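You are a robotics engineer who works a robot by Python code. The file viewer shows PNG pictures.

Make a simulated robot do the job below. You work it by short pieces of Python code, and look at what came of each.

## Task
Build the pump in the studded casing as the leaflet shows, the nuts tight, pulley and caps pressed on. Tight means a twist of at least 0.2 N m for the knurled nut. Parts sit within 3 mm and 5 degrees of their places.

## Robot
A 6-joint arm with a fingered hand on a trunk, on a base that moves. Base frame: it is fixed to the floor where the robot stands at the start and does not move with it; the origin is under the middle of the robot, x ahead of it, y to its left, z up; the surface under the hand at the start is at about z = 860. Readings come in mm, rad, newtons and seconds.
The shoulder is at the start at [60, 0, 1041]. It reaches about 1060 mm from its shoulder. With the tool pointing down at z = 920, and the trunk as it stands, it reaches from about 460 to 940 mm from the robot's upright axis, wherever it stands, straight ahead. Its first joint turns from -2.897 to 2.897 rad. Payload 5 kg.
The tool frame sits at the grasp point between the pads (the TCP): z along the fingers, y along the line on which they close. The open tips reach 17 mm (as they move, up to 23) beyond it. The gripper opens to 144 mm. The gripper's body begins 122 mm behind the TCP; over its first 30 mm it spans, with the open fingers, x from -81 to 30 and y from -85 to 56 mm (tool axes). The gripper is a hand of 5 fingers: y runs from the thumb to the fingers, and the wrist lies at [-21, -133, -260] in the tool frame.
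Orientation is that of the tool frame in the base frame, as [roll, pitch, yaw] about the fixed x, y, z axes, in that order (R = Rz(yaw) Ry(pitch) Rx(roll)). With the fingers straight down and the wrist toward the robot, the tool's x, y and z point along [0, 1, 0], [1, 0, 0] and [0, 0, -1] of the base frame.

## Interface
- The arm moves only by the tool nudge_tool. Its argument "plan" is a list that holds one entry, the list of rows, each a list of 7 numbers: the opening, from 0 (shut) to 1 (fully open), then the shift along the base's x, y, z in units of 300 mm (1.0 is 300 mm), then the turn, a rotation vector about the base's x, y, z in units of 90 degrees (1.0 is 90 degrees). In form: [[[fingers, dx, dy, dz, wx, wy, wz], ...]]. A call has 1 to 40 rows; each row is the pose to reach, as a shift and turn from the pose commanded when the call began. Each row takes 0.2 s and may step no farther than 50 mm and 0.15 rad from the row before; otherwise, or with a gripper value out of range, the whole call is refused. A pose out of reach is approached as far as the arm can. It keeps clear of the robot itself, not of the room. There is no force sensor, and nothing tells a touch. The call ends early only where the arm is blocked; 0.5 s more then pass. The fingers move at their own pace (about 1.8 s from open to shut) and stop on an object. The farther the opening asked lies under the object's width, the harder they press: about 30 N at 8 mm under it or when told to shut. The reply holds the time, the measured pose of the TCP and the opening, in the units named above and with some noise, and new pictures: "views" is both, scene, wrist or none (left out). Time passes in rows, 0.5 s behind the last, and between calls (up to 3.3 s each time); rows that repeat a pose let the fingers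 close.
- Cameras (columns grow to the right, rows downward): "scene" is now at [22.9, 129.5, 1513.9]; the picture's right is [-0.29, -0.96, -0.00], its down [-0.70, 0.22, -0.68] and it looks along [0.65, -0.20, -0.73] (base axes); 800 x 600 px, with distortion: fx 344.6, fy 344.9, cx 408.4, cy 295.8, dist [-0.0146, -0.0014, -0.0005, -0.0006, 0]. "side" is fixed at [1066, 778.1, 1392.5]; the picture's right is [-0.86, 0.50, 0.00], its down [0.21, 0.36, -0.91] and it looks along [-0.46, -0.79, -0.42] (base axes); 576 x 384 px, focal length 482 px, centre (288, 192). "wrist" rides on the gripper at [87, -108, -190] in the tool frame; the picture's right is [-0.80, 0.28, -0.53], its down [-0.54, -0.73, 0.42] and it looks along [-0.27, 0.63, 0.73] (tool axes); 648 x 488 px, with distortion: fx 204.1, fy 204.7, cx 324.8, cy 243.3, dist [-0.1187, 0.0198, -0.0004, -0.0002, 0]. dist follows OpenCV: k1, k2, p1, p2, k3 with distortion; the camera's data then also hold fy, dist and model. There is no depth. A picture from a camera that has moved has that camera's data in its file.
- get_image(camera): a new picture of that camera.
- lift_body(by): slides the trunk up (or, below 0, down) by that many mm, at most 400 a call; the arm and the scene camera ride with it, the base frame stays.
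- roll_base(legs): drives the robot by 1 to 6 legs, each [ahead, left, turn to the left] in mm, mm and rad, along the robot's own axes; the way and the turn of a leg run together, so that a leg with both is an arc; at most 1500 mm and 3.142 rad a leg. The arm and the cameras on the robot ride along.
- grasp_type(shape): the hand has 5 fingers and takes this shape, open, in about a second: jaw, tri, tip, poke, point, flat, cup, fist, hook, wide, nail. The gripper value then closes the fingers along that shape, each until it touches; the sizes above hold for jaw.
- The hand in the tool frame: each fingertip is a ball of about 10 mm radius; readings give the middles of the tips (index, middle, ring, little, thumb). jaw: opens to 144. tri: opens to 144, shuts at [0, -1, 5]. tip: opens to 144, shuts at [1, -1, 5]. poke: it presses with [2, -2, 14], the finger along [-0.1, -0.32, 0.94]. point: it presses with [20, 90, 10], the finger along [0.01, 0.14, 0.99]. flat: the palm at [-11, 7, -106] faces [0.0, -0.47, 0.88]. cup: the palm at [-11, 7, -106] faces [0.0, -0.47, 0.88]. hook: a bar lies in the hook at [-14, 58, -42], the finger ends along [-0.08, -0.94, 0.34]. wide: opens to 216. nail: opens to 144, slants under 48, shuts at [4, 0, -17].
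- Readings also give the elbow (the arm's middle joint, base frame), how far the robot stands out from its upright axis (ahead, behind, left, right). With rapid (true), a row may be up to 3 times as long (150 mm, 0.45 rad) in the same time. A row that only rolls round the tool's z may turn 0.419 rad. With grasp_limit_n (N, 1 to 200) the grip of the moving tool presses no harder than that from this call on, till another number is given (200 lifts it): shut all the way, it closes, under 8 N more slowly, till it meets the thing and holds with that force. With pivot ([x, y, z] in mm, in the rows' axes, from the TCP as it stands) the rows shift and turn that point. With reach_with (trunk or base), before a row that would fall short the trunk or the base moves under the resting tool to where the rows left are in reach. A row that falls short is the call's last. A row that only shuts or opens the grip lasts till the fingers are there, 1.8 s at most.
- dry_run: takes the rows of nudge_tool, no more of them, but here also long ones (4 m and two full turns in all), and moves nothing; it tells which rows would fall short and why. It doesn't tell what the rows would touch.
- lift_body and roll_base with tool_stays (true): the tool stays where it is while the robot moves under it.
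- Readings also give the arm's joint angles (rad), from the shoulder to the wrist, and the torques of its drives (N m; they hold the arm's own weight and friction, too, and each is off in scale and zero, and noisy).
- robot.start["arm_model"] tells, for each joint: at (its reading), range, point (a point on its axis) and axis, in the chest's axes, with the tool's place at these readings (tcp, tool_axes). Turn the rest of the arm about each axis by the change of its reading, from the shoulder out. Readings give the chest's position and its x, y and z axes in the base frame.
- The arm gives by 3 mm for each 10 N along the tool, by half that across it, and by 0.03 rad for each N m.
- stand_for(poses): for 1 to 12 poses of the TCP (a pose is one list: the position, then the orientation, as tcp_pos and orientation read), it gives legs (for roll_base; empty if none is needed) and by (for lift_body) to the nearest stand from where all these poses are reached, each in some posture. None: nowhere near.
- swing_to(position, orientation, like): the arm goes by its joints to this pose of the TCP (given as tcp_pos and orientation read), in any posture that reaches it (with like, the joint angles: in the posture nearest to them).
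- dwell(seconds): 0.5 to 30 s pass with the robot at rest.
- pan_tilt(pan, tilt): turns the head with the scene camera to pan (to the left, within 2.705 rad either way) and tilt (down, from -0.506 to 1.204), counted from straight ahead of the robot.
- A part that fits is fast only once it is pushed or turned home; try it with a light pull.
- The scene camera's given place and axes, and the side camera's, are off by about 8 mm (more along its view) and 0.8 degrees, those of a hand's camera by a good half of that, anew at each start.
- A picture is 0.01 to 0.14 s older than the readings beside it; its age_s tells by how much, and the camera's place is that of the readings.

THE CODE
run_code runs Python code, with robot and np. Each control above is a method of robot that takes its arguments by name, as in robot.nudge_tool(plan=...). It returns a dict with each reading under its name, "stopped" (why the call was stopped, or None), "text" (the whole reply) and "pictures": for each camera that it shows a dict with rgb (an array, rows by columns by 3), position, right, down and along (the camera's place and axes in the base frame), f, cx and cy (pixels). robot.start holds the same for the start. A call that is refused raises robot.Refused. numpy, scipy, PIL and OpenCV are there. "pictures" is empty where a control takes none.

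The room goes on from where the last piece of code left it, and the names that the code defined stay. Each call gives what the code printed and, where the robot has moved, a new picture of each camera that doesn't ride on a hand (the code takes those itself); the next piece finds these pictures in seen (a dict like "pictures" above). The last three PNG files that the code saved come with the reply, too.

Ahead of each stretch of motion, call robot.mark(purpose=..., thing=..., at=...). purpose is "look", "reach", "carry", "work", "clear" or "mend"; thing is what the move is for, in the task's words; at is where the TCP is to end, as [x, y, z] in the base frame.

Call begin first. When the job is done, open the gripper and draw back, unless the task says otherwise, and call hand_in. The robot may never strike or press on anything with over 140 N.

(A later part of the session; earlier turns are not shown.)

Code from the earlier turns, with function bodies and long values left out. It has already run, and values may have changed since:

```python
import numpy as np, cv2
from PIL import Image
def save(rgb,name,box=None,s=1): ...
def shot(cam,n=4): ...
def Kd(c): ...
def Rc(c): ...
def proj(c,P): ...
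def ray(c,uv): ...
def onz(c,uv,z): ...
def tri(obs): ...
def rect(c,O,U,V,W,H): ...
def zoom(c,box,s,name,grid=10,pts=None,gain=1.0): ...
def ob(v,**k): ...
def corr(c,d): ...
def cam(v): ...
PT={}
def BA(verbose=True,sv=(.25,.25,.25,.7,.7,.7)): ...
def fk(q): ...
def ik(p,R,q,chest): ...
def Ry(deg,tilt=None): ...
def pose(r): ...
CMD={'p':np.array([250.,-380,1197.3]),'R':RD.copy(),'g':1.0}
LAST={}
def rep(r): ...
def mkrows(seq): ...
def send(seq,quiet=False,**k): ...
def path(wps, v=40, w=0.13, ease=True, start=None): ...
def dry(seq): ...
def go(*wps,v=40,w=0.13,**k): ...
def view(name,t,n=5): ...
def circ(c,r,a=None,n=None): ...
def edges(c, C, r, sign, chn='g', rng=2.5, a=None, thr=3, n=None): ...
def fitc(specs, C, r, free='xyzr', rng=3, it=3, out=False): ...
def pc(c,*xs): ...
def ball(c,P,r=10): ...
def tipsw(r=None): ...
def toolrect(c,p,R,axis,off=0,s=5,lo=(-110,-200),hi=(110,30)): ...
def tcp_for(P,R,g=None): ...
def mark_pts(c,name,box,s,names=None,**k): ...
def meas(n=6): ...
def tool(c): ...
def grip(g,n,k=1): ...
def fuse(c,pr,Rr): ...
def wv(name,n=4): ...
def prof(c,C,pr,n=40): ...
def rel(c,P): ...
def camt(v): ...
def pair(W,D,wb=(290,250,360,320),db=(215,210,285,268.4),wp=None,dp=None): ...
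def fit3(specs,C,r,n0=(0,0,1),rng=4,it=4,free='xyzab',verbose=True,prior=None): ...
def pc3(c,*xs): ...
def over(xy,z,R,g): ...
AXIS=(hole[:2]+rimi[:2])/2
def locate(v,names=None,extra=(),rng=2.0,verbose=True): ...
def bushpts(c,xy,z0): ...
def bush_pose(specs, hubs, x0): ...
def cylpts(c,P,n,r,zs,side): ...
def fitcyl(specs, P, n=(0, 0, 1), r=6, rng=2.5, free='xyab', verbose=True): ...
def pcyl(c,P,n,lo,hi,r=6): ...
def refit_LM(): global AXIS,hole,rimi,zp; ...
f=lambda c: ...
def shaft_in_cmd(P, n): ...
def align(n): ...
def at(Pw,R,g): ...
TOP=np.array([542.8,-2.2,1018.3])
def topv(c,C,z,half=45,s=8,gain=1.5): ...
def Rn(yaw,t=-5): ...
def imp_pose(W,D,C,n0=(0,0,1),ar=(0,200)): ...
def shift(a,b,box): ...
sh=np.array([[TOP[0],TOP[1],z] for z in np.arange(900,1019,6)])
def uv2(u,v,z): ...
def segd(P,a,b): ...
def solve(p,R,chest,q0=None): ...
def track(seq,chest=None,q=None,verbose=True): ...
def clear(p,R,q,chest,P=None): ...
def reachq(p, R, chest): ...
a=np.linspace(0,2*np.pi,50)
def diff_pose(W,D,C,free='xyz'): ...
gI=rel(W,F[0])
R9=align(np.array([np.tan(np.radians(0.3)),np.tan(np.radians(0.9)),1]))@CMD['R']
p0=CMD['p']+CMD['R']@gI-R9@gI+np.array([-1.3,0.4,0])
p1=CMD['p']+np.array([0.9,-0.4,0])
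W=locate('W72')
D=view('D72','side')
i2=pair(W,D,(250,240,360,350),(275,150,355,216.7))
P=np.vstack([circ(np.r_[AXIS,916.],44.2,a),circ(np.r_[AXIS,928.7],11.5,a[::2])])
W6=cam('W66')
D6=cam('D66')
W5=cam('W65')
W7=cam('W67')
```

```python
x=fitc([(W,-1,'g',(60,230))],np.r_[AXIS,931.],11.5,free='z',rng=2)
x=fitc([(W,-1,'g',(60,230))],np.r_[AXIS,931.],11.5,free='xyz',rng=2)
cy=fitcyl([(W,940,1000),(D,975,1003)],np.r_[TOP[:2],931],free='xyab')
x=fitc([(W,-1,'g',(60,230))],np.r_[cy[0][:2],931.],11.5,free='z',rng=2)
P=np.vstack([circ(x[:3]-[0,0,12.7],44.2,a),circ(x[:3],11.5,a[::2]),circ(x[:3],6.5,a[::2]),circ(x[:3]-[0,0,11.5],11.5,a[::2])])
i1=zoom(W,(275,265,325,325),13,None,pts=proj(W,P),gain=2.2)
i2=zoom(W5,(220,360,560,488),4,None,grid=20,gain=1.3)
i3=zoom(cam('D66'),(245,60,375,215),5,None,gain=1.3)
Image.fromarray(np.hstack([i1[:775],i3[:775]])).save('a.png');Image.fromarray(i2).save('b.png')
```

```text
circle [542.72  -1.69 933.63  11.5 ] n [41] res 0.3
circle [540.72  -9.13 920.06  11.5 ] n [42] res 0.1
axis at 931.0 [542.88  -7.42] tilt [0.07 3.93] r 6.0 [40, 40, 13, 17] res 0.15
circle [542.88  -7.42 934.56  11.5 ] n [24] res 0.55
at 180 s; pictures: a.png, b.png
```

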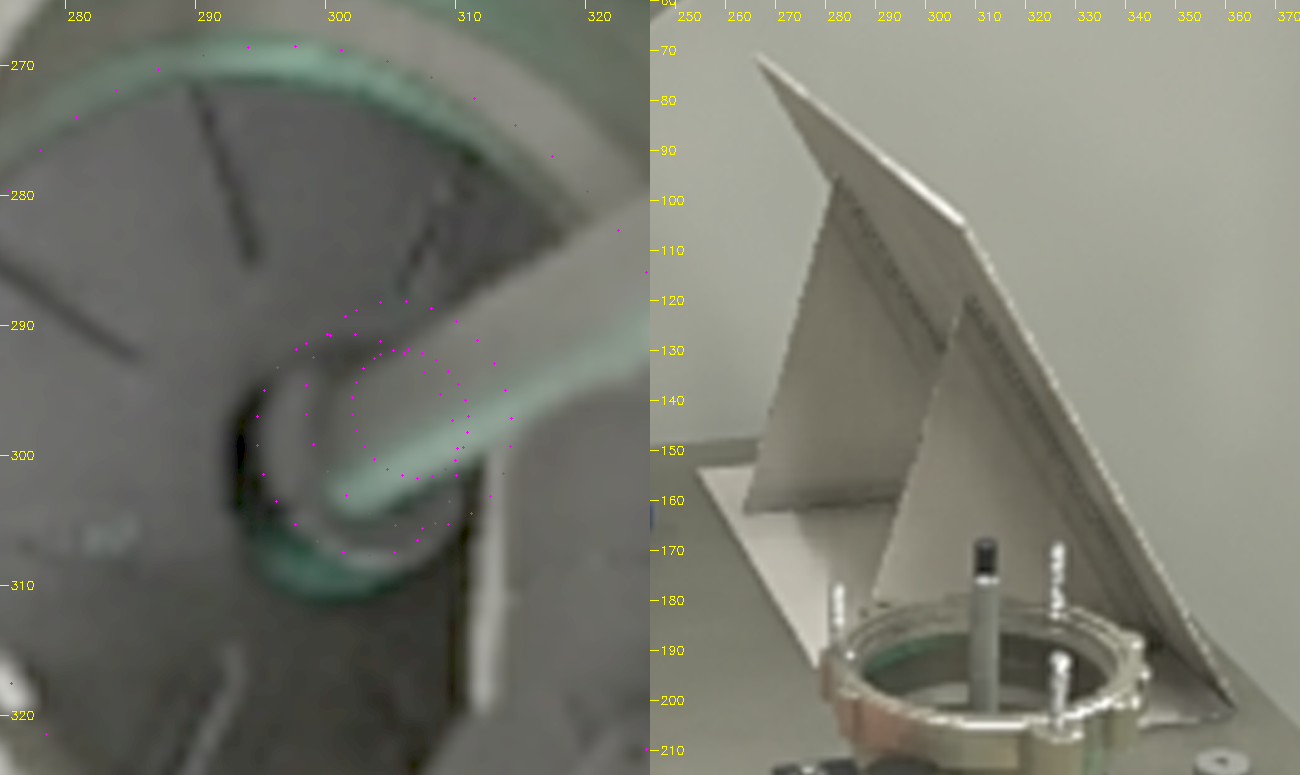

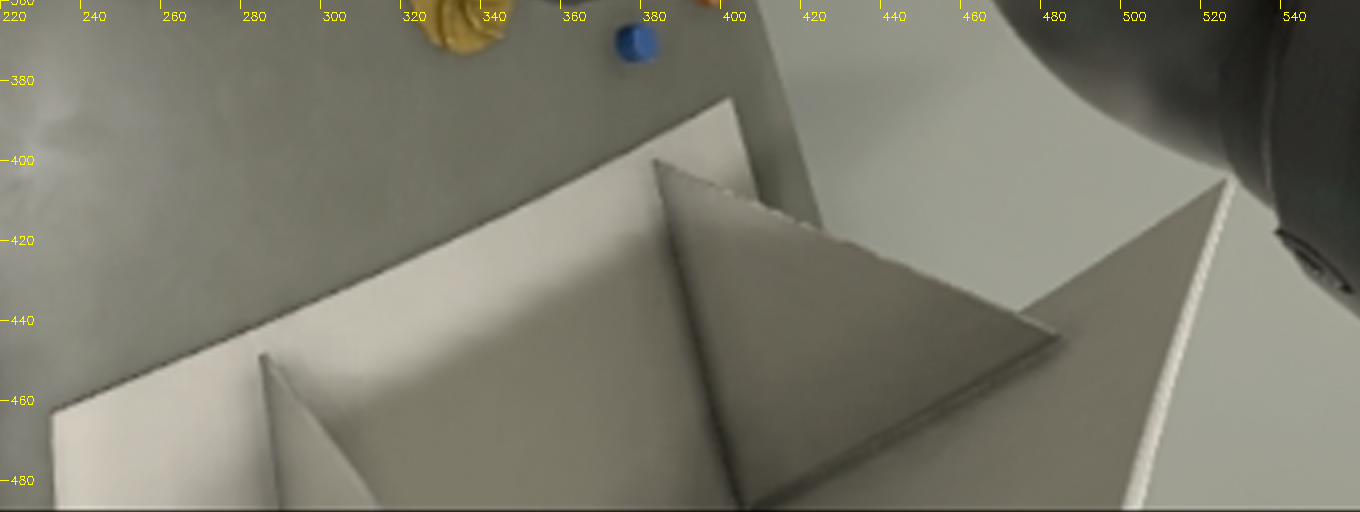

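```python
def UV(P): return np.array([0.961*P[0]-0.276*P[1],0.276*P[0]+0.961*P[1],P[2]]).round(1)
for n,w,d in (('foot',(383.5,400),(263.5,162.5)),('gtop',(485,444.5),(282.5,95)),('corner',(527,404),(266.3,70.5)),('plate',(402.5,384),(254,153.3))):
    P,e=tri([(W5,w),(D6,d)]);print(n,P,UV(P),e)
print('near foot',UV(onz(W5,(285.5,448.5),863)))
for n,w6,w7,d in (('red',(358.3,388.5),(386,394),(214.5,166.7)),('blue',(399.3,438),(432,451.5),(241.8,160)),('seal',(418.8,389.7),(446.8,392.5),(232.3,153)),('nut3',(248,366.4),(255.4,370.6),(189,185.2))):
    P,e=tri([(W6,w6),(W7,w7),(D6,d)]);print(n,P,UV(P),e);PT[n]=P
P,e=tri([(W7,(421.7,326.3)),(D6,(200.7,153.9))]);print('pulley',P,UV(P),e);PT['pulley']=P
P,e=tri([(W6,(313.7,459.7)),(D6,(226.5,175.5))]);print('imp2',P,UV(P),e)
```

```text
foot [ 429.67 -437.96  864.23] [ 533.8 -302.3  864.2] [array([0. , 0.1]), array([-0.,  0.])]
gtop [ 373.06 -419.56 1067.25] [ 474.3 -300.2 1067.3] [array([0.6, 0.5]), array([-0.2,  0.2])]
corner [ 368.59 -524.04 1119.98] [ 498.9 -401.9 1120. ] [array([0.7, 0.4]), array([-0.2,  0.3])]
plate [ 420.97 -517.29  867.62] [ 547.3 -380.9  867.6] [array([-0. , -0.1]), array([ 0.1, -0. ])]
near foot [531.2 -51.7 863. ]
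red [ 581.57 -455.96  874.9 ] [ 684.7 -277.7  874.9] [array([0., 0.]), array([0.1, 0.1]), array([-0.,  0.])]
blue [ 491.34 -460.98  875.99] [ 599.4 -307.4  876. ] [array([0. , 0.1]), array([0.8, 0.2]), array([-0.1,  0.2])]
seal [ 484.   -546.11  869.95] [ 615.9 -391.2  869.9] [array([ 0.2, -0. ]), array([0.8, 0.4]), array([-0.2,  0.4])]
nut3 [ 692.   -368.24  874.02] [ 766.6 -162.9  874. ] [array([-0.2,  0.3]), array([0.5, 0.2]), array([-0.2,  0. ])]
pulley [ 577.4  -575.79  875.91] [ 713.8 -394.   875.9] [array([0.3, 0.2]), array([-0.1,  0.1])]
imp2 [ 582.63 -366.37  879.99] [ 661.  -191.3  880. ] [array([-0.4, -0.6]), array([ 0.2, -0.1])]
at 180 s; pictures: none, as the robot has not moved
```

```python
LEAF=np.array([uv2(501+(385-501)*t,v,1124+(862-1124)*t) for t in np.linspace(0,1,20) for v in np.linspace(34,-403,45)]+[uv2(474+(534-474)*t,v,1068+(862-1068)*t) for t in np.linspace(0,1,20) for v in (-52,-301)])
ch=np.array(LAST['chest position'])
for n in ('imp2','seal','blue','red','pulley'):
    out=[]
    for yaw in (-90,-100,-110,-120,-130,-140,-150):
        R=Rn(yaw,-3.5);p=np.r_[PT[n][:2],865.];q,e=reachq(p,R,ch)
        out.append(f"{yaw}:{clear(p,R,q,ch)[0]}{clear(p,R,q,ch)[1][:2]} ({q[3]:.1f},{q[5]:.1f})" if e<1 else f"{yaw}:--")
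    print(n,' | '.join(out))
I2=np.array([580.1,-366.8,877.5]);Ri=Rn(-110,-3.5);gH=np.array([4.0,-2.6,-7.8])
pg=at(I2,Ri,gH);print(pg)
p=CMD['p']
seq=path([((p[0],p[1],1030),None,0.22),((590,-10,1055),Rn(-66,-3.5),0.23),((670,-130,1050),Rn(-90,-3.5),0.24),((630,-310,975),Ri,0.25),(pg+[0,0,50],Ri,0.25),(pg+[0,0,30],Ri,0.25)],v=40)
track(seq+[(pg,Ri,0.25)],verbose=2)
```

```text
imp2 -90:29fo (1.8,0.8) | -100:45fo (1.7,1.0) | -110:60fo (1.6,1.1) | -120:72fo (1.5,1.3) | -130:81fo (1.3,1.5) | -140:86fo (1.2,1.6) | -150:86fo (1.1,1.8)
seal -90:-8w6 (1.7,0.6) | -100:14fo (1.6,0.7) | -110:30fo (1.5,0.9) | -120:45fo (1.4,1.1) | -130:56fo (1.3,1.3) | -140:62fo (1.2,1.4) | -150:63fo (1.0,1.6)
blue -90:-24w6 (1.9,0.6) | -100:0w6 (1.8,0.8) | -110:22fo (1.7,0.9) | -120:19ha (1.6,1.1) | -130:12ha (1.5,1.3) | -140:7ha (1.4,1.4) | -150:3ha (1.3,1.6)
red -90:44fo (1.6,0.8) | -100:58fo (1.5,0.9) | -110:70fo (1.4,1.1) | -120:78fo (1.3,1.3) | -130:82fo (1.1,1.5) | -140:75el (1.0,1.7) | -150:54el (0.8,1.9)
pulley -90:53fo (1.3,0.7) | -100:62fo (1.2,0.9) | -110:67fo (1.1,1.1) | -120:65fo (0.9,1.3) | -130:38el (0.7,1.6) | -140:-- | -150:--
[ 575.29 -368.32  869.87]
0 [540.58  -7.94 992.07] q [-0.26  0.14  0.    2.24 -1.24  0.96  1.78] e 0.0 step 0.05 (23, 'hand')
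1 [ 540.58   -7.94 1020.67] q [-0.26  0.08  0.    2.22 -1.2   1.01  1.68] e 0.0 step 0.1 (19, 'hand')
2 [ 557.     -8.43 1045.22] q [-0.26  0.1   0.    2.13 -1.18  1.11  1.61] e 0.0 step 0.1 (32, 'hand')
3 [ 594.9   -10.9  1054.99] q [-0.25  0.21  0.    1.97 -1.18  1.21  1.57] e 0.0 step 0.16 (62, 'hand')
4 [ 623.06  -30.17 1054.45] q [-0.21  0.31  0.    1.84 -1.17  1.29  1.55] e 0.0 step 0.13 (77, 'hand')
5 [ 648.84  -65.55 1053.22] q [-0.14  0.4   0.    1.71 -1.17  1.35  1.53] e 0.0 step 0.13 (92, 'hand')
6 [ 666.16 -105.88 1051.44] q [-0.07  0.47  0.    1.6  -1.18  1.41  1.51] e 0.0 step 0.11 (107, 'hand')
7 [ 669.78 -140.99 1048.83] q [-0.01  0.52  0.    1.54 -1.18  1.45  1.51] e 0.0 step 0.06 (115, 'hand')
8 [ 666.65 -175.94 1040.85] q [ 0.05  0.55  0.    1.51 -1.18  1.46  1.51] e 0.0 step 0.06 (118, 'hand')
9 [ 660.37 -212.28 1027.6 ] q [ 0.11  0.58  0.    1.5  -1.18  1.45  1.53] e 0.0 step 0.06 (120, 'hand')
10 [ 651.65 -248.12 1010.93] q [ 0.16  0.62  0.    1.48 -1.18  1.43  1.56] e 0.0 step 0.06 (119, 'hand')
11 [ 641.2  -281.53  992.65] q [ 0.22  0.66  0.    1.47 -1.17  1.42  1.59] e 0.0 step 0.06 (118, 'hand')
12 [ 629.71 -310.63  974.59] q [ 0.27  0.69  0.    1.45 -1.17  1.41  1.62] e 0.0 step 0.05 (117, 'hand')
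13 [ 606.72 -340.03  956.54] q [ 0.33  0.69  0.    1.52 -1.18  1.32  1.66] e 0.0 step 0.09 (107, 'hand')
14 [ 580.86 -363.73  934.94] q [ 0.38  0.68  0.    1.59 -1.19  1.23  1.72] e 0.0 step 0.09 (93, 'hand')
15 [ 575.29 -368.32  913.79] q [ 0.39  0.71  0.    1.6  -1.2   1.18  1.76] e 0.0 step 0.04 (85, 'fore')
16 [ 575.29 -368.32  899.87] q [ 0.39  0.73  0.    1.6  -1.2   1.17  1.79] e 0.0 step 0.03 (77, 'fore')
17 [ 575.29 -368.32  869.87] q [ 0.39  0.79  0.    1.6  -1.22  1.13  1.84] e 0.0 step 0.06 (60, 'fore')
rows 18 worst clearance (19, 'hand', 1) max joint step 0.16 q end [ 0.39  0.79  0.    1.6  -1.22  1.13  1.84]
at 180 s; pictures: none, as the robot has not moved
```

```python
robot.mark(purpose='reach',thing='second impeller',at=[float(x) for x in pg])
send(seq)
W=wv('W73',6);D=view('D73','side',6)
x=fitc([(W,-1,'y',(0,360))],np.r_[I2[:2],861.2],36,free='xyz',rng=4)
x=fitc([(W,-1,'y',(0,360))],np.r_[I2[:2],861.2],36,free='xy',rng=4)
xh=fitc([(W,1,'g',(0,360))],np.r_[x[:2],877.5],6.5,free='xy',rng=2)
print(rel(W,xh[:3]))
P=np.vstack([circ(x[:3],36,a),circ(xh[:3],10,a[::2])])
Image.fromarray(pair(W,D,(265,245,365,345),(195,145,255,195),proj(W,P),proj(D,P))).save('c.png');Image.fromarray(cv2.resize(W['rgb'],None,fx=2,fy=2,interpolation=cv2.INTER_CUBIC)).save('a.png')
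```

```text
t 184.5 stop None tcp [ 576.1 -371.3  900. ] err [ 0.81 -2.98  0.13] rot err(deg) [0.1  0.02 0.12] gap 35.6
  tips [[3.3, 27.5, -15.7], [-12.8, -4.5, -66.4], [-34.9, -9.6, -77.8], [-50.6, -12.3, -88.1], [2.3, -28.7, -19.5]]
  q [0.387, 0.731, 0.0, 1.602, -1.203, 1.168, 1.785] tau [-0.16, -29.42, -0.02, -12.89, -1.86, 0.59, 0.02] chest [1.7, -0.1, 1170.7]
W73 tool [ 576.23 -370.12  900.53] err [ 0.94 -1.81  0.66] rot [0.09 0.05 0.13] cam-reading [0.27 2.35 1.06]
circle [ 581.62 -366.65  862.62   36.  ] n [63] res 0.1
circle [ 581.04 -367.29  861.2    36.  ] n [63] res 0.2
circle [ 580.83 -366.66  877.5     6.5 ] n [87] res 0.42
[ 3.18 -6.19 22.7 ]
at 185 s; pictures: scene, side, c.png, a.png
```

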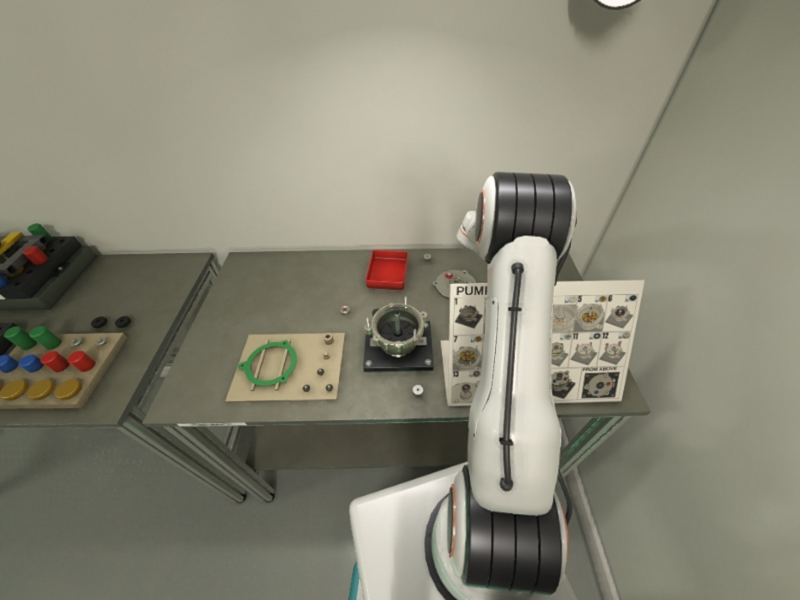

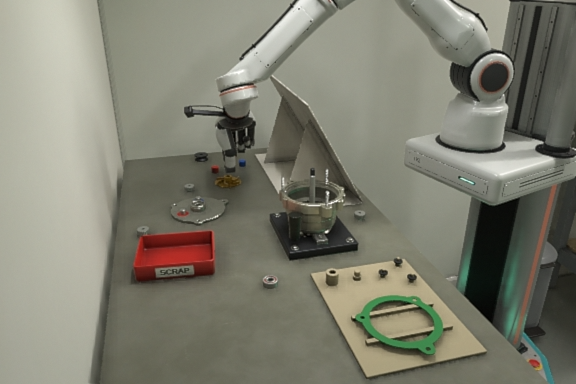

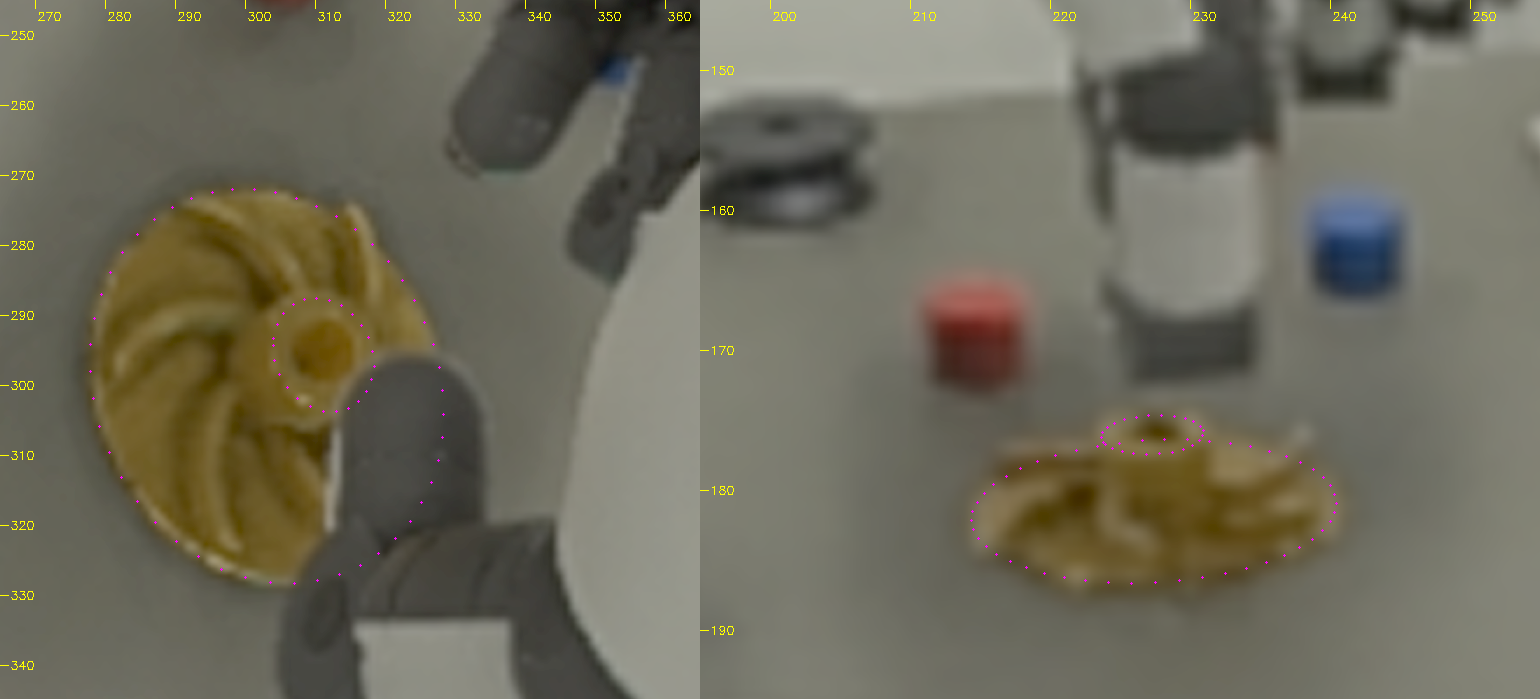

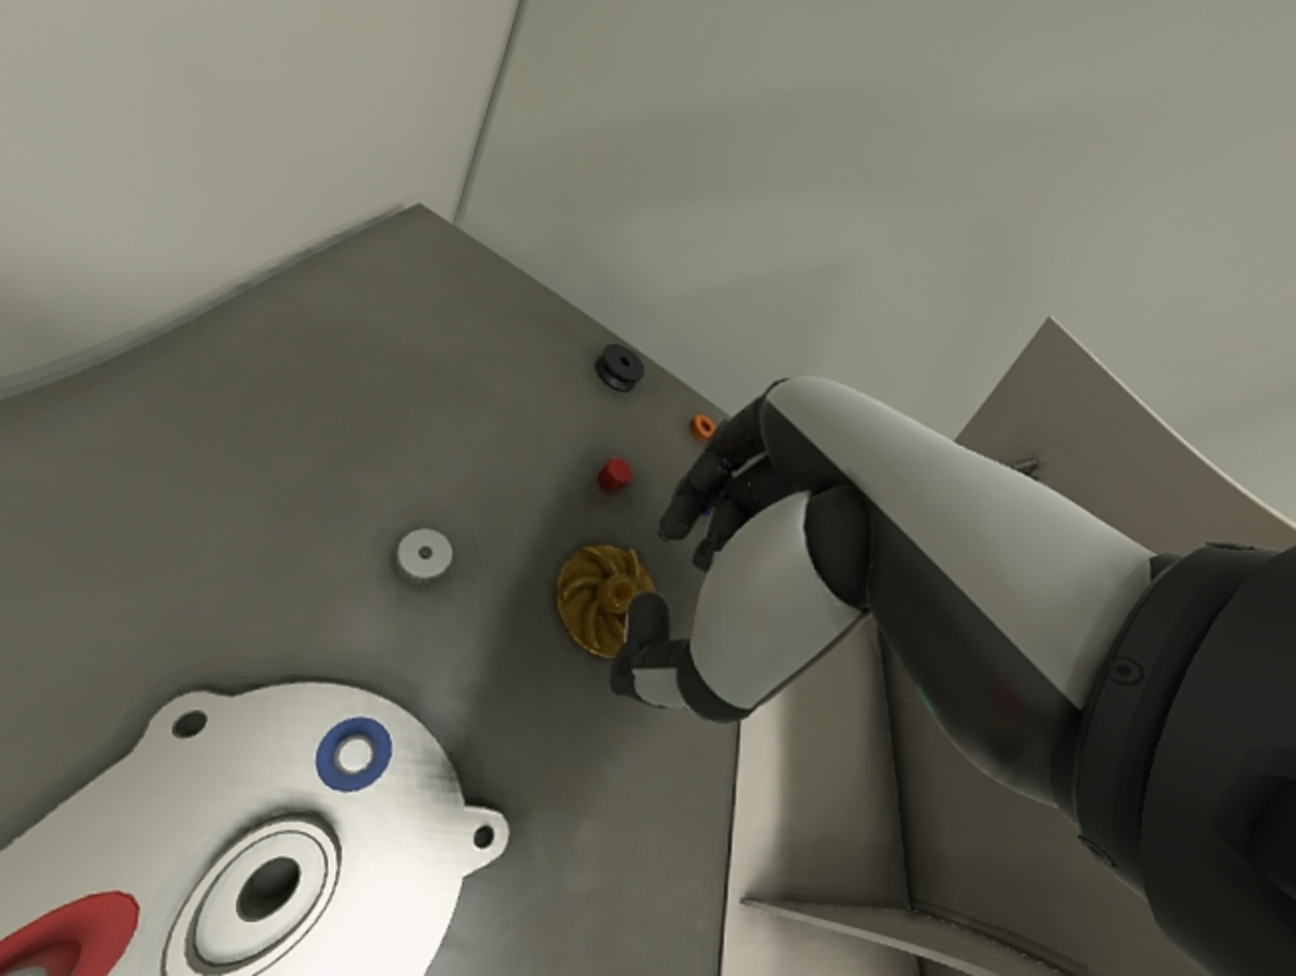

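```python
dl=W['tR']@(rel(W,xh[:3])-gH);pg=CMD['p']+dl+[0,-0.5,0];print(dl,pg)
go((pg+[0,0,12],Ri,0.25),(pg,Ri,0.24),v=12)
W=wv('W74',6);D=view('D74','side',6)
x=fitc([(W,-1,'y',(0,360))],np.r_[I2[:2],861.2],36,free='xyz',rng=4);print(rel(W,x[:3]+[0,0,16.3]))
x=fitc([(W,-1,'y',(0,360))],np.r_[I2[:2],861.2],36,free='xy',rng=4);print(rel(W,x[:3]+[0,0,16.3]))
xh=fitc([(W,1,'g',(0,360))],np.r_[x[:2],877.5],6.5,free='xy',rng=2)
print(rel(W,xh[:3]))
P=np.vstack([circ(x[:3],36,a),circ(xh[:3],10,a[::2])])
Image.fromarray(pair(W,D,(275,245,365,335),(195,145,255,195),proj(W,P),proj(D,P))).save('b.png')
```

```text
[ -0.21   1.95 -30.66] [ 575.08 -366.87  869.22]
t 185.9 stop None tcp [ 576.6 -367.8  871.1] err [ 1.52 -0.93  1.88] rot err(deg) [-0.01  0.06  0.18] gap 35.9
  tips [[3.3, 27.5, -15.7], [-12.8, -4.5, -66.4], [-34.9, -9.6, -77.8], [-50.6, -12.3, -88.1], [2.8, -28.4, -17.6]]
  q [0.382, 0.782, 0.0, 1.6, -1.216, 1.133, 1.845] tau [-0.22, -29.75, -0.08, -11.94, -1.77, 0.53, 0.04] chest [1.7, -0.1, 1170.8]
W74 tool [ 576.24 -367.74  870.75] err [ 1.16 -0.87  1.54] rot [0.05 0.06 0.11] cam-reading [-0.73  0.11 -0.69]
circle [ 581.84 -366.93  862.42   36.  ] n [74] res 0.11
[ 4.98 -2.19 -8.12]
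circle [ 581.23 -367.52  861.2    36.  ] n [74] res 0.12
[ 4.61 -1.5  -6.85]
circle [ 581.21 -366.94  877.5     6.5 ] n [59] res 0.27
[ 4.4  -2.03 -6.89]
at 186 s; pictures: scene, side, b.png
```

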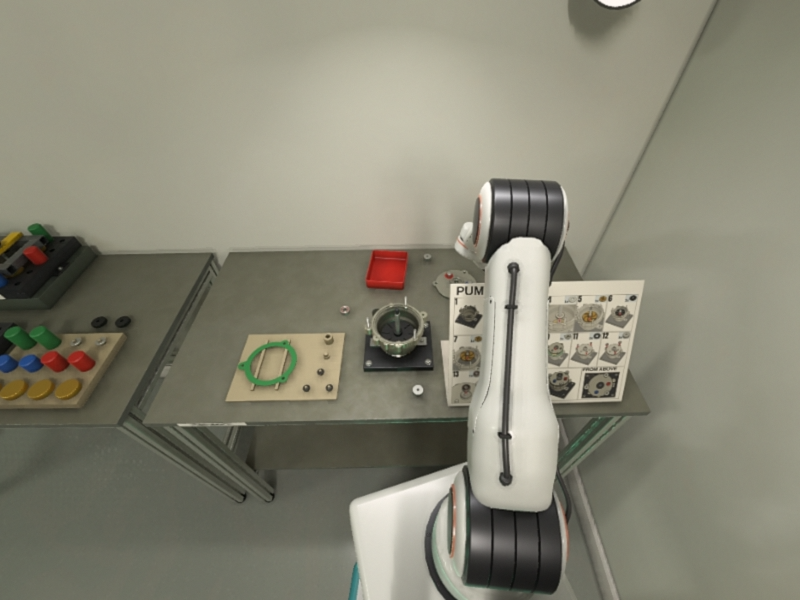

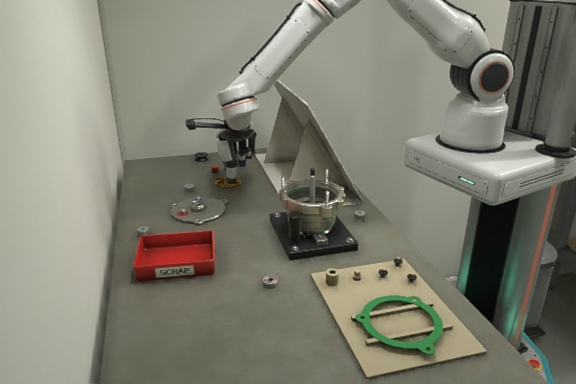

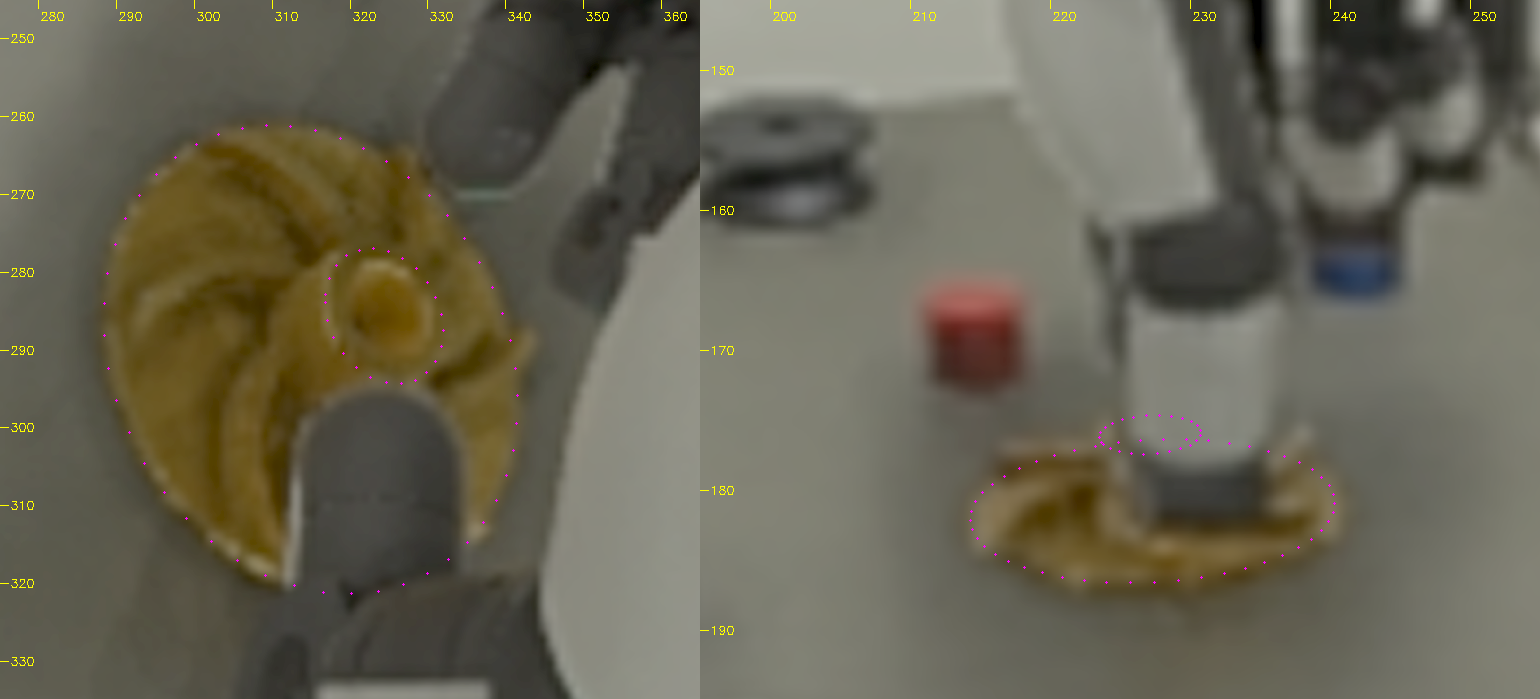

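```python
p=CMD['p']+[0,0,-1.3]
send([(p,Ri,0)]*4,grasp_limit_n=22)
W=wv('W75',4);x=fitc([(W,-1,'y',(0,360))],np.r_[I2[:2],861.2],36,free='xyz',rng=4);print(rel(W,x[:3]+[0,0,16.3]))
robot.mark(purpose='carry',thing='second impeller',at=[543.,-7.,980.])
send([(p+[0,0,z],Ri,0) for z in (2,4.5,8,12,17,22)],grasp_limit_n=22)
W=wv('W76',6);D=view('D76','side',6)
F=fit3([(W,-1,'y',(0,360),6),(D,-1,'y',(0,360),6)],W['tp']+W['tR']@np.array([4,-3,11]),36,rng=3);print('disc in tool',rel(W,F[0]),'hub top',rel(W,F[0]+16.3*F[2]))
P=np.vstack([circ(F[0],36,a,F[2]),circ(F[0]+16.3*F[2],10,a[::2],F[2])])
Image.fromarray(pair(W,D,(275,245,365,335),(195,145,255,195),proj(W,P),proj(D,P))).save('c.png')
```

```text
t 187.2 stop None tcp [ 576.5 -368.1  870.9] err [ 1.42 -1.23  2.98] rot err(deg) [ 0.13 -0.05  0.18] gap 14.2
  tips [[3.8, 16.2, -14.4], [-12.6, -5.9, -67.2], [-34.9, -9.6, -77.8], [-50.6, -12.3, -88.1], [3.0, -19.9, -17.2]]
  q [0.384, 0.784, 0.0, 1.6, -1.216, 1.131, 1.848] tau [-0.48, -29.84, -0.03, -11.84, -1.69, 0.49, -0.04] chest [1.7, -0.1, 1170.8]
W75 tool [ 576.32 -368.02  869.63] err [ 1.24 -1.14  1.71] rot [0.06 0.02 0.1 ] cam-reading [-0.37  0.17 -2.55]
circle [ 582.22 -367.01  862.31   36.  ] n [64] res 0.18
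[ 5.2  -2.41 -9.14]
t 188.9 stop None tcp [ 575.  -366.8  890.6] err [-0.08  0.07  0.68] rot err(deg) [0.15 0.01 0.18] gap 10.4
  tips [[5.5, 15.3, -14.4], [-11.9, -2.4, -82.6], [-36.1, -7.8, -93.0], [-52.1, -7.9, -100.1], [3.0, -20.9, -16.9]]
  q [0.382, 0.744, 0.0, 1.607, -1.206, 1.155, 1.808] tau [-0.73, -29.69, -0.09, -13.42, -2.03, 0.66, 0.02] chest [1.8, -0.2, 1170.7]
W76 tool [ 575.3  -366.53  890.53] err [0.22 0.34 0.61] rot [0.07 0.05 0.15] cam-reading [ 0.6   0.53 -0.15]
centre [ 581.34 -365.17  881.64] r 36.0 tilt x,y deg [0.76 0.07] n [62, 69] res 0.2
disc in tool [ 5.23 -3.86  8.66] hub top [ 5.41 -2.97 -7.61]
at 189 s; pictures: scene, side, c.png
```

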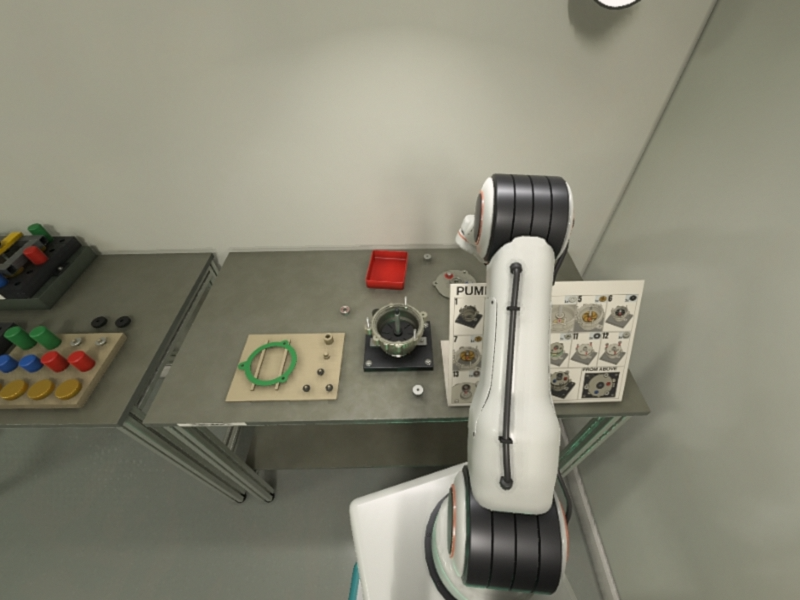

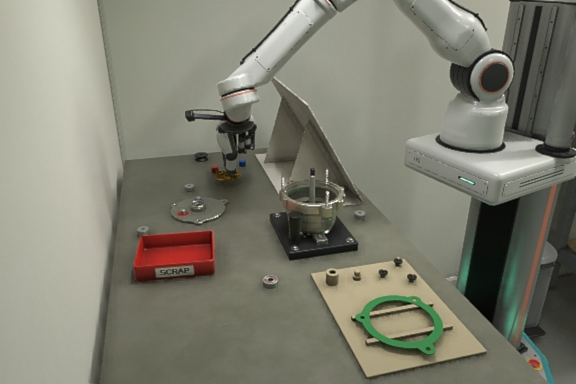

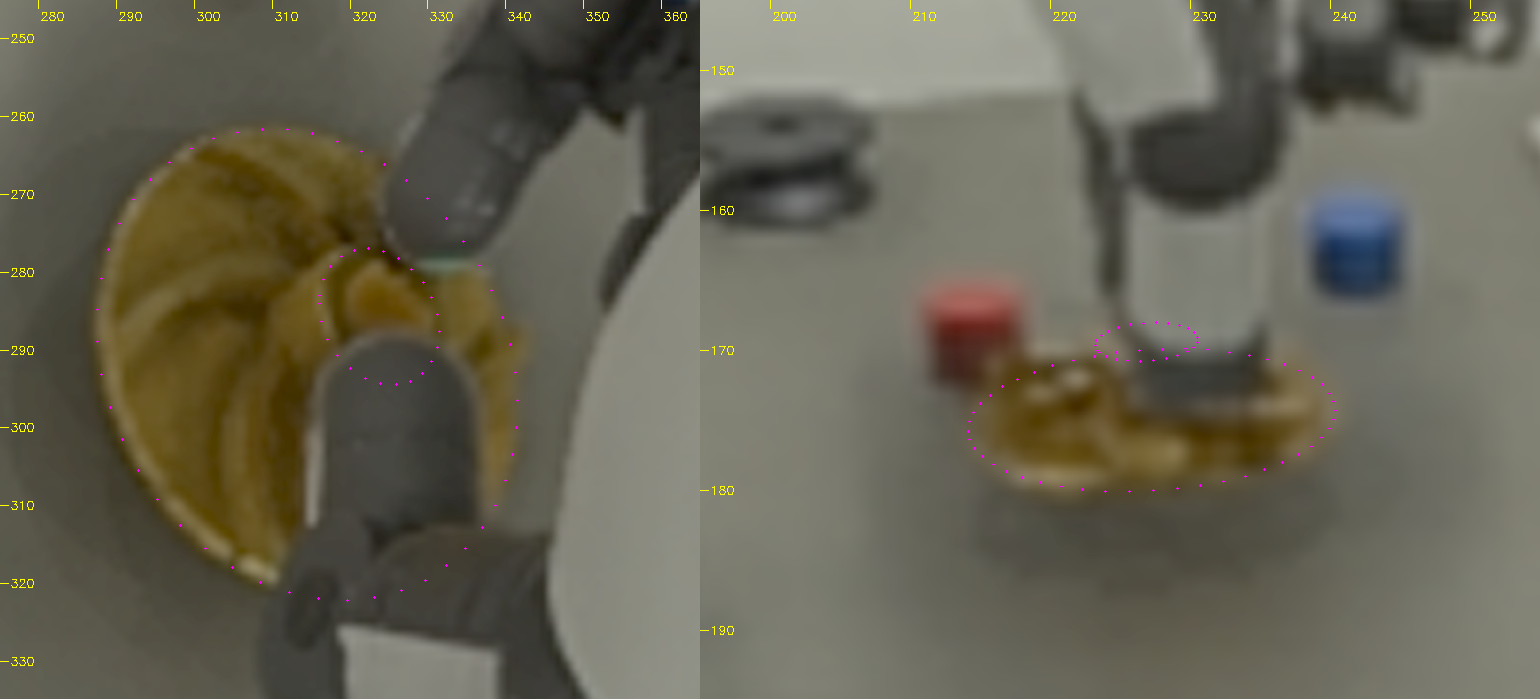

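```python
for yaw in (-20,-40,-50,-60,-70,-80,-90,-110):
    o=[]
    for z in (975,1000,1035):
        R=Rn(yaw,-3.5);p=over(AXIS,z,R,gH);q,e=reachq(p,R,ch);o.append(clear(p,R,q,ch))
    print(yaw,o)
gI=rel(W,F[0]);nI=W['tR'].T@F[2]
Rc_=Rn(-58,-3.5);R8=align(Rc_@(0.5*nI+0.5*Rc_.T@np.array([0,0,1.])))@Rc_
pT=at(TOP+[0,0,9],R8,gI);print(pT)
p=CMD['p']
seq=path([((p[0]+5,p[1]+5,930),None,0),((635,-290,990),Ri,0),((665,-120,1045),Rn(-82,-3.5),0),((590,-15,1050),Rn(-62,-3.5),0),(pT,R8,0)],v=34)
track(seq)
robot.mark(purpose='carry',thing='second impeller',at=[float(x) for x in pT])
send(seq,grasp_limit_n=22)
W=wv('W77');W=locate('W77');D=view('D77','side');S=view('S77','scene');S=locate('S77',['wFL','wFR','nut1','bear'],rng=2.5)
F=fit3([(W,-1,'y',(0,360),6),(D,-1,'y',(0,360),6)],W['tp']+W['tR']@gI,36,rng=3);print('disc in tool',rel(W,F[0]),'hub top',rel(W,F[0]+16.3*F[2]))
F2=fit3([(W,-1,'y',(0,360),6),(D,-1,'y',(0,360),6),(S,-1,'y',(0,360),6)],F[0],36,rng=2)
cy=fitcyl([(D,975,1003),(S,935,990)],np.r_[TOP[:2],1000],free='xy')
P=np.vstack([circ(F[0],36,a,F[2]),circ(F[0]+16.3*F[2],10,a[::2],F[2]),sh])
Image.fromarray(pair(W,D,(265,245,365,345),(275,130,355,196.7),proj(W,P),proj(D,P))).save('b.png')
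zoom(S,(360,270,440,350),9,'a.png',pts=proj(S,P),gain=1.5);None
```

```text
-20 [(38, 'hand'), (37, 'hand'), (44, 'hand')]
-40 [(39, 'hand'), (35, 'hand'), (35, 'hand')]
-50 [(35, 'hand'), (30, 'hand'), (28, 'hand')]
-60 [(30, 'hand'), (25, 'hand'), (23, 'hand')]
-70 [(26, 'hand'), (21, 'hand'), (20, 'hand')]
-80 [(23, 'hand'), (20, 'hand'), (19, 'hand')]
-90 [(23, 'hand'), (20, 'hand'), (20, 'hand')]
-110 [(28, 'hand'), (28, 'hand'), (29, 'hand')]
[ 540.1    -7.84 1036.14]
rows 18 worst clearance (22, 'hand', 17) max joint step 0.11 q end [-0.27  0.05  0.    2.22 -1.21  1.03  1.63]
t 193.5 stop None tcp [ 540.8   -7.6 1036.3] err [0.7  0.24 0.16] rot err(deg) [-0.14  0.15 -0.03] gap 10.4
  tips [[5.5, 15.3, -14.4], [-11.9, -2.4, -82.6], [-35.2, -6.6, -92.3], [-52.1, -7.9, -100.1], [4.9, -19.9, -17.2]]
  q [-0.271, 0.052, 0.0, 2.217, -1.204, 1.035, 1.623] tau [-0.37, -17.48, 0.05, -14.31, -1.97, 0.08, -0.02] chest [1.1, 0.7, 1172.4]
W77 tool [ 540.08   -7.12 1036.79] err [-0.02  0.73  0.65] rot [-0.14  0.16 -0.04] cam-reading [-1.45  0.97  0.99]
W77 located by 4 d [-0.87 -0.32 -0.28  0.14 -0.15 -0.11] res 0.1 tool [ 540.78   -6.46 1036.66] err [0.68 1.38 0.52]
S77 located by 4 d [ 0.12  0.01 -2.31  0.89  0.26  0.2 ] res 0.2
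centre [ 544.7    -0.94 1025.99] r 36.0 tilt x,y deg [-0.67  0.57] n [62, 80] res 0.18
disc in tool [ 6.23 -3.23 10.52] hub top [ 6.18 -2.52 -5.77]
centre [ 544.73   -0.9  1026.06] r 36.0 tilt x,y deg [-0.88  0.54] n [62, 79, 52] res 0.2
axis at 1000.0 [543.3   -1.61] tilt [0. 0.] r 6.0 [19, 19, 33, 30] res 0.19
at 194 s; pictures: scene, side, b.png, a.png
```

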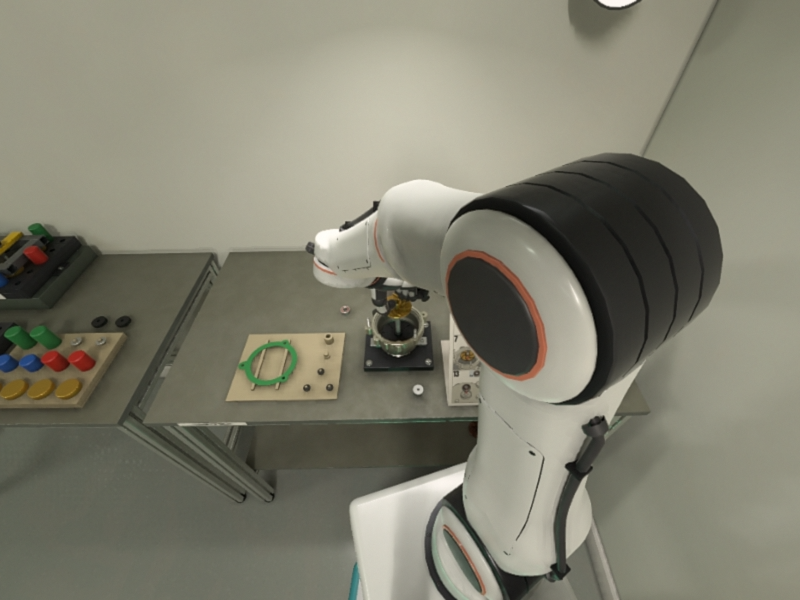

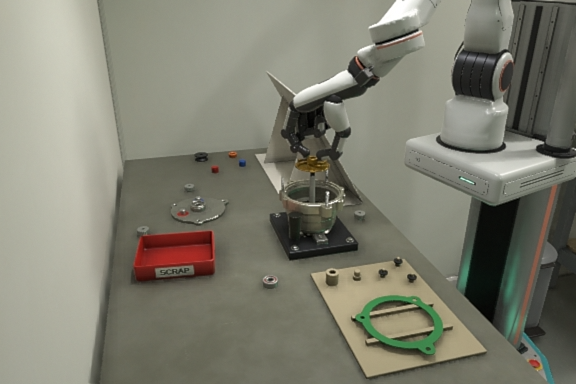

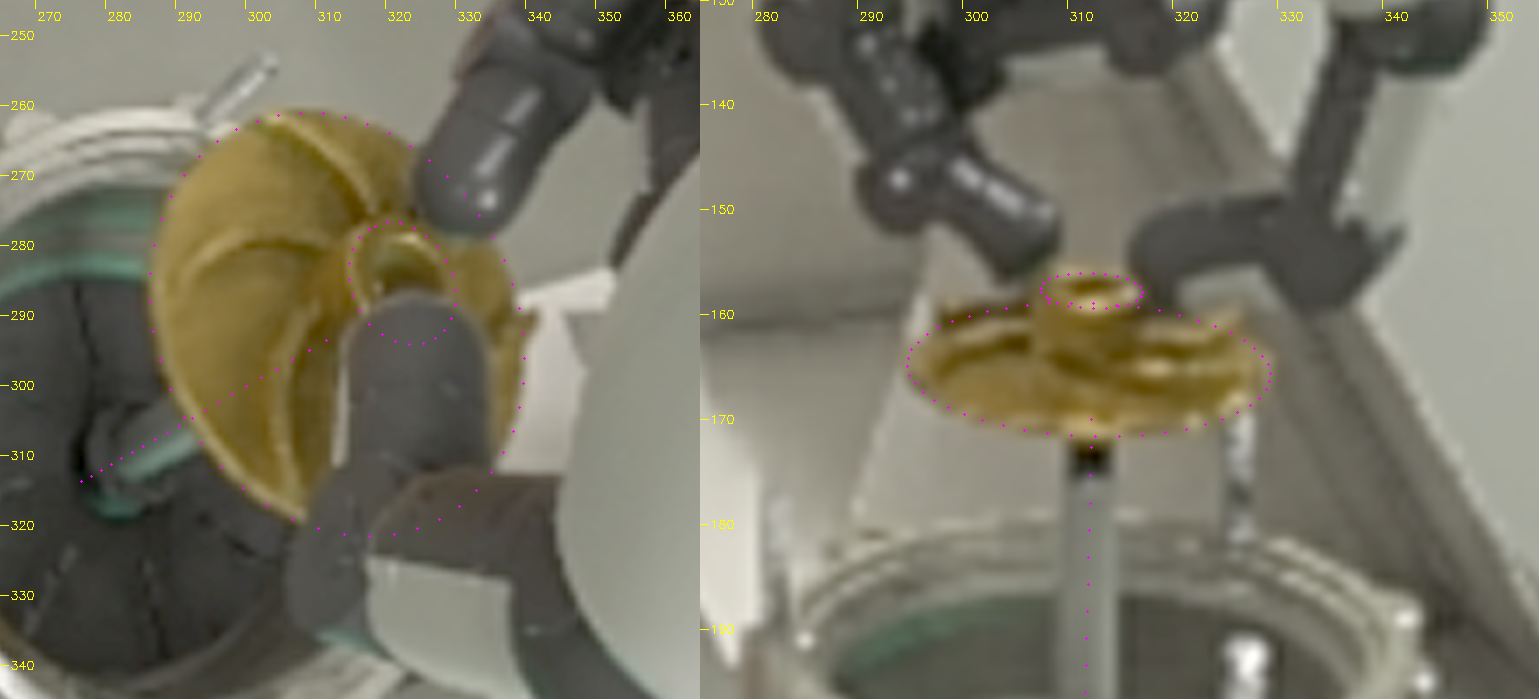

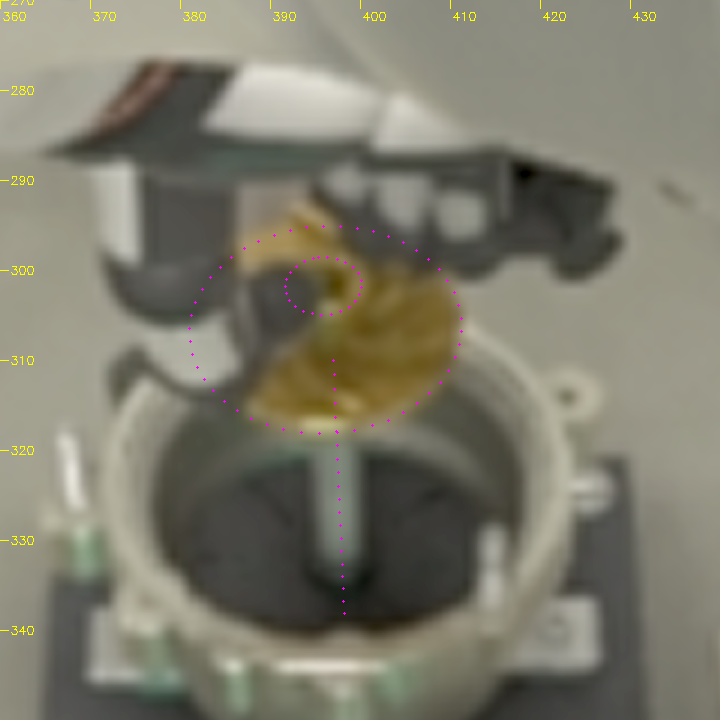

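```python
p0=CMD['p']+np.array([-0.8,-1.1,0]);R9=CMD['R']
robot.mark(purpose='carry',thing='second impeller',at=[float(p0[0]),float(p0[1]),974.])
go((p0+[0,0,-5],R9,0),(p0+[0,0,-29],R9,0),v=6,grasp_limit_n=22)
W=wv('W78');W=locate('W78');D=view('D78','side')
F=fit3([(W,-1,'y',(0,360),6),(D,-1,'y',(0,360),6)],W['tp']+W['tR']@gI,36,rng=3);print('disc in tool',rel(W,F[0]),'hub top',rel(W,F[0]+16.3*F[2]))
Image.fromarray(pair(W,D,(265,245,365,345),(275,140,355,206.7))).save('c.png')
```

```text
t 195.3 stop None tcp [ 540.8   -8.7 1007.8] err [1.5  0.24 0.66] rot err(deg) [-0.14  0.15 -0.03] gap 10.2
  tips [[5.5, 15.3, -14.4], [-11.9, -2.4, -82.6], [-35.2, -6.6, -92.3], [-52.1, -7.9, -100.1], [3.7, -19.8, -16.4]]
  q [-0.267, 0.105, 0.0, 2.241, -1.243, 0.979, 1.723] tau [-0.34, -18.08, -0.14, -14.18, -1.8, 0.42, -0.08] chest [1.2, 0.8, 1172.4]
W78 tool [ 540.37   -8.48 1007.66] err [1.07 0.46 0.52] rot [-0.13  0.16 -0.03] cam-reading [-0.87  0.44 -0.28]
W78 located by 4 d [-0.55 -0.02 -0.1   0.   -0.06 -0.04] res 0.1 tool [ 540.67   -8.07 1007.44] err [1.37 0.88 0.29]
centre [544.42  -2.79 996.38] r 36.0 tilt x,y deg [-0.23  0.99] n [63, 80] res 0.19
disc in tool [ 5.95 -3.13 10.9 ] hub top [ 6.07 -2.45 -5.38]
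at 195 s; pictures: scene, side, c.png
```

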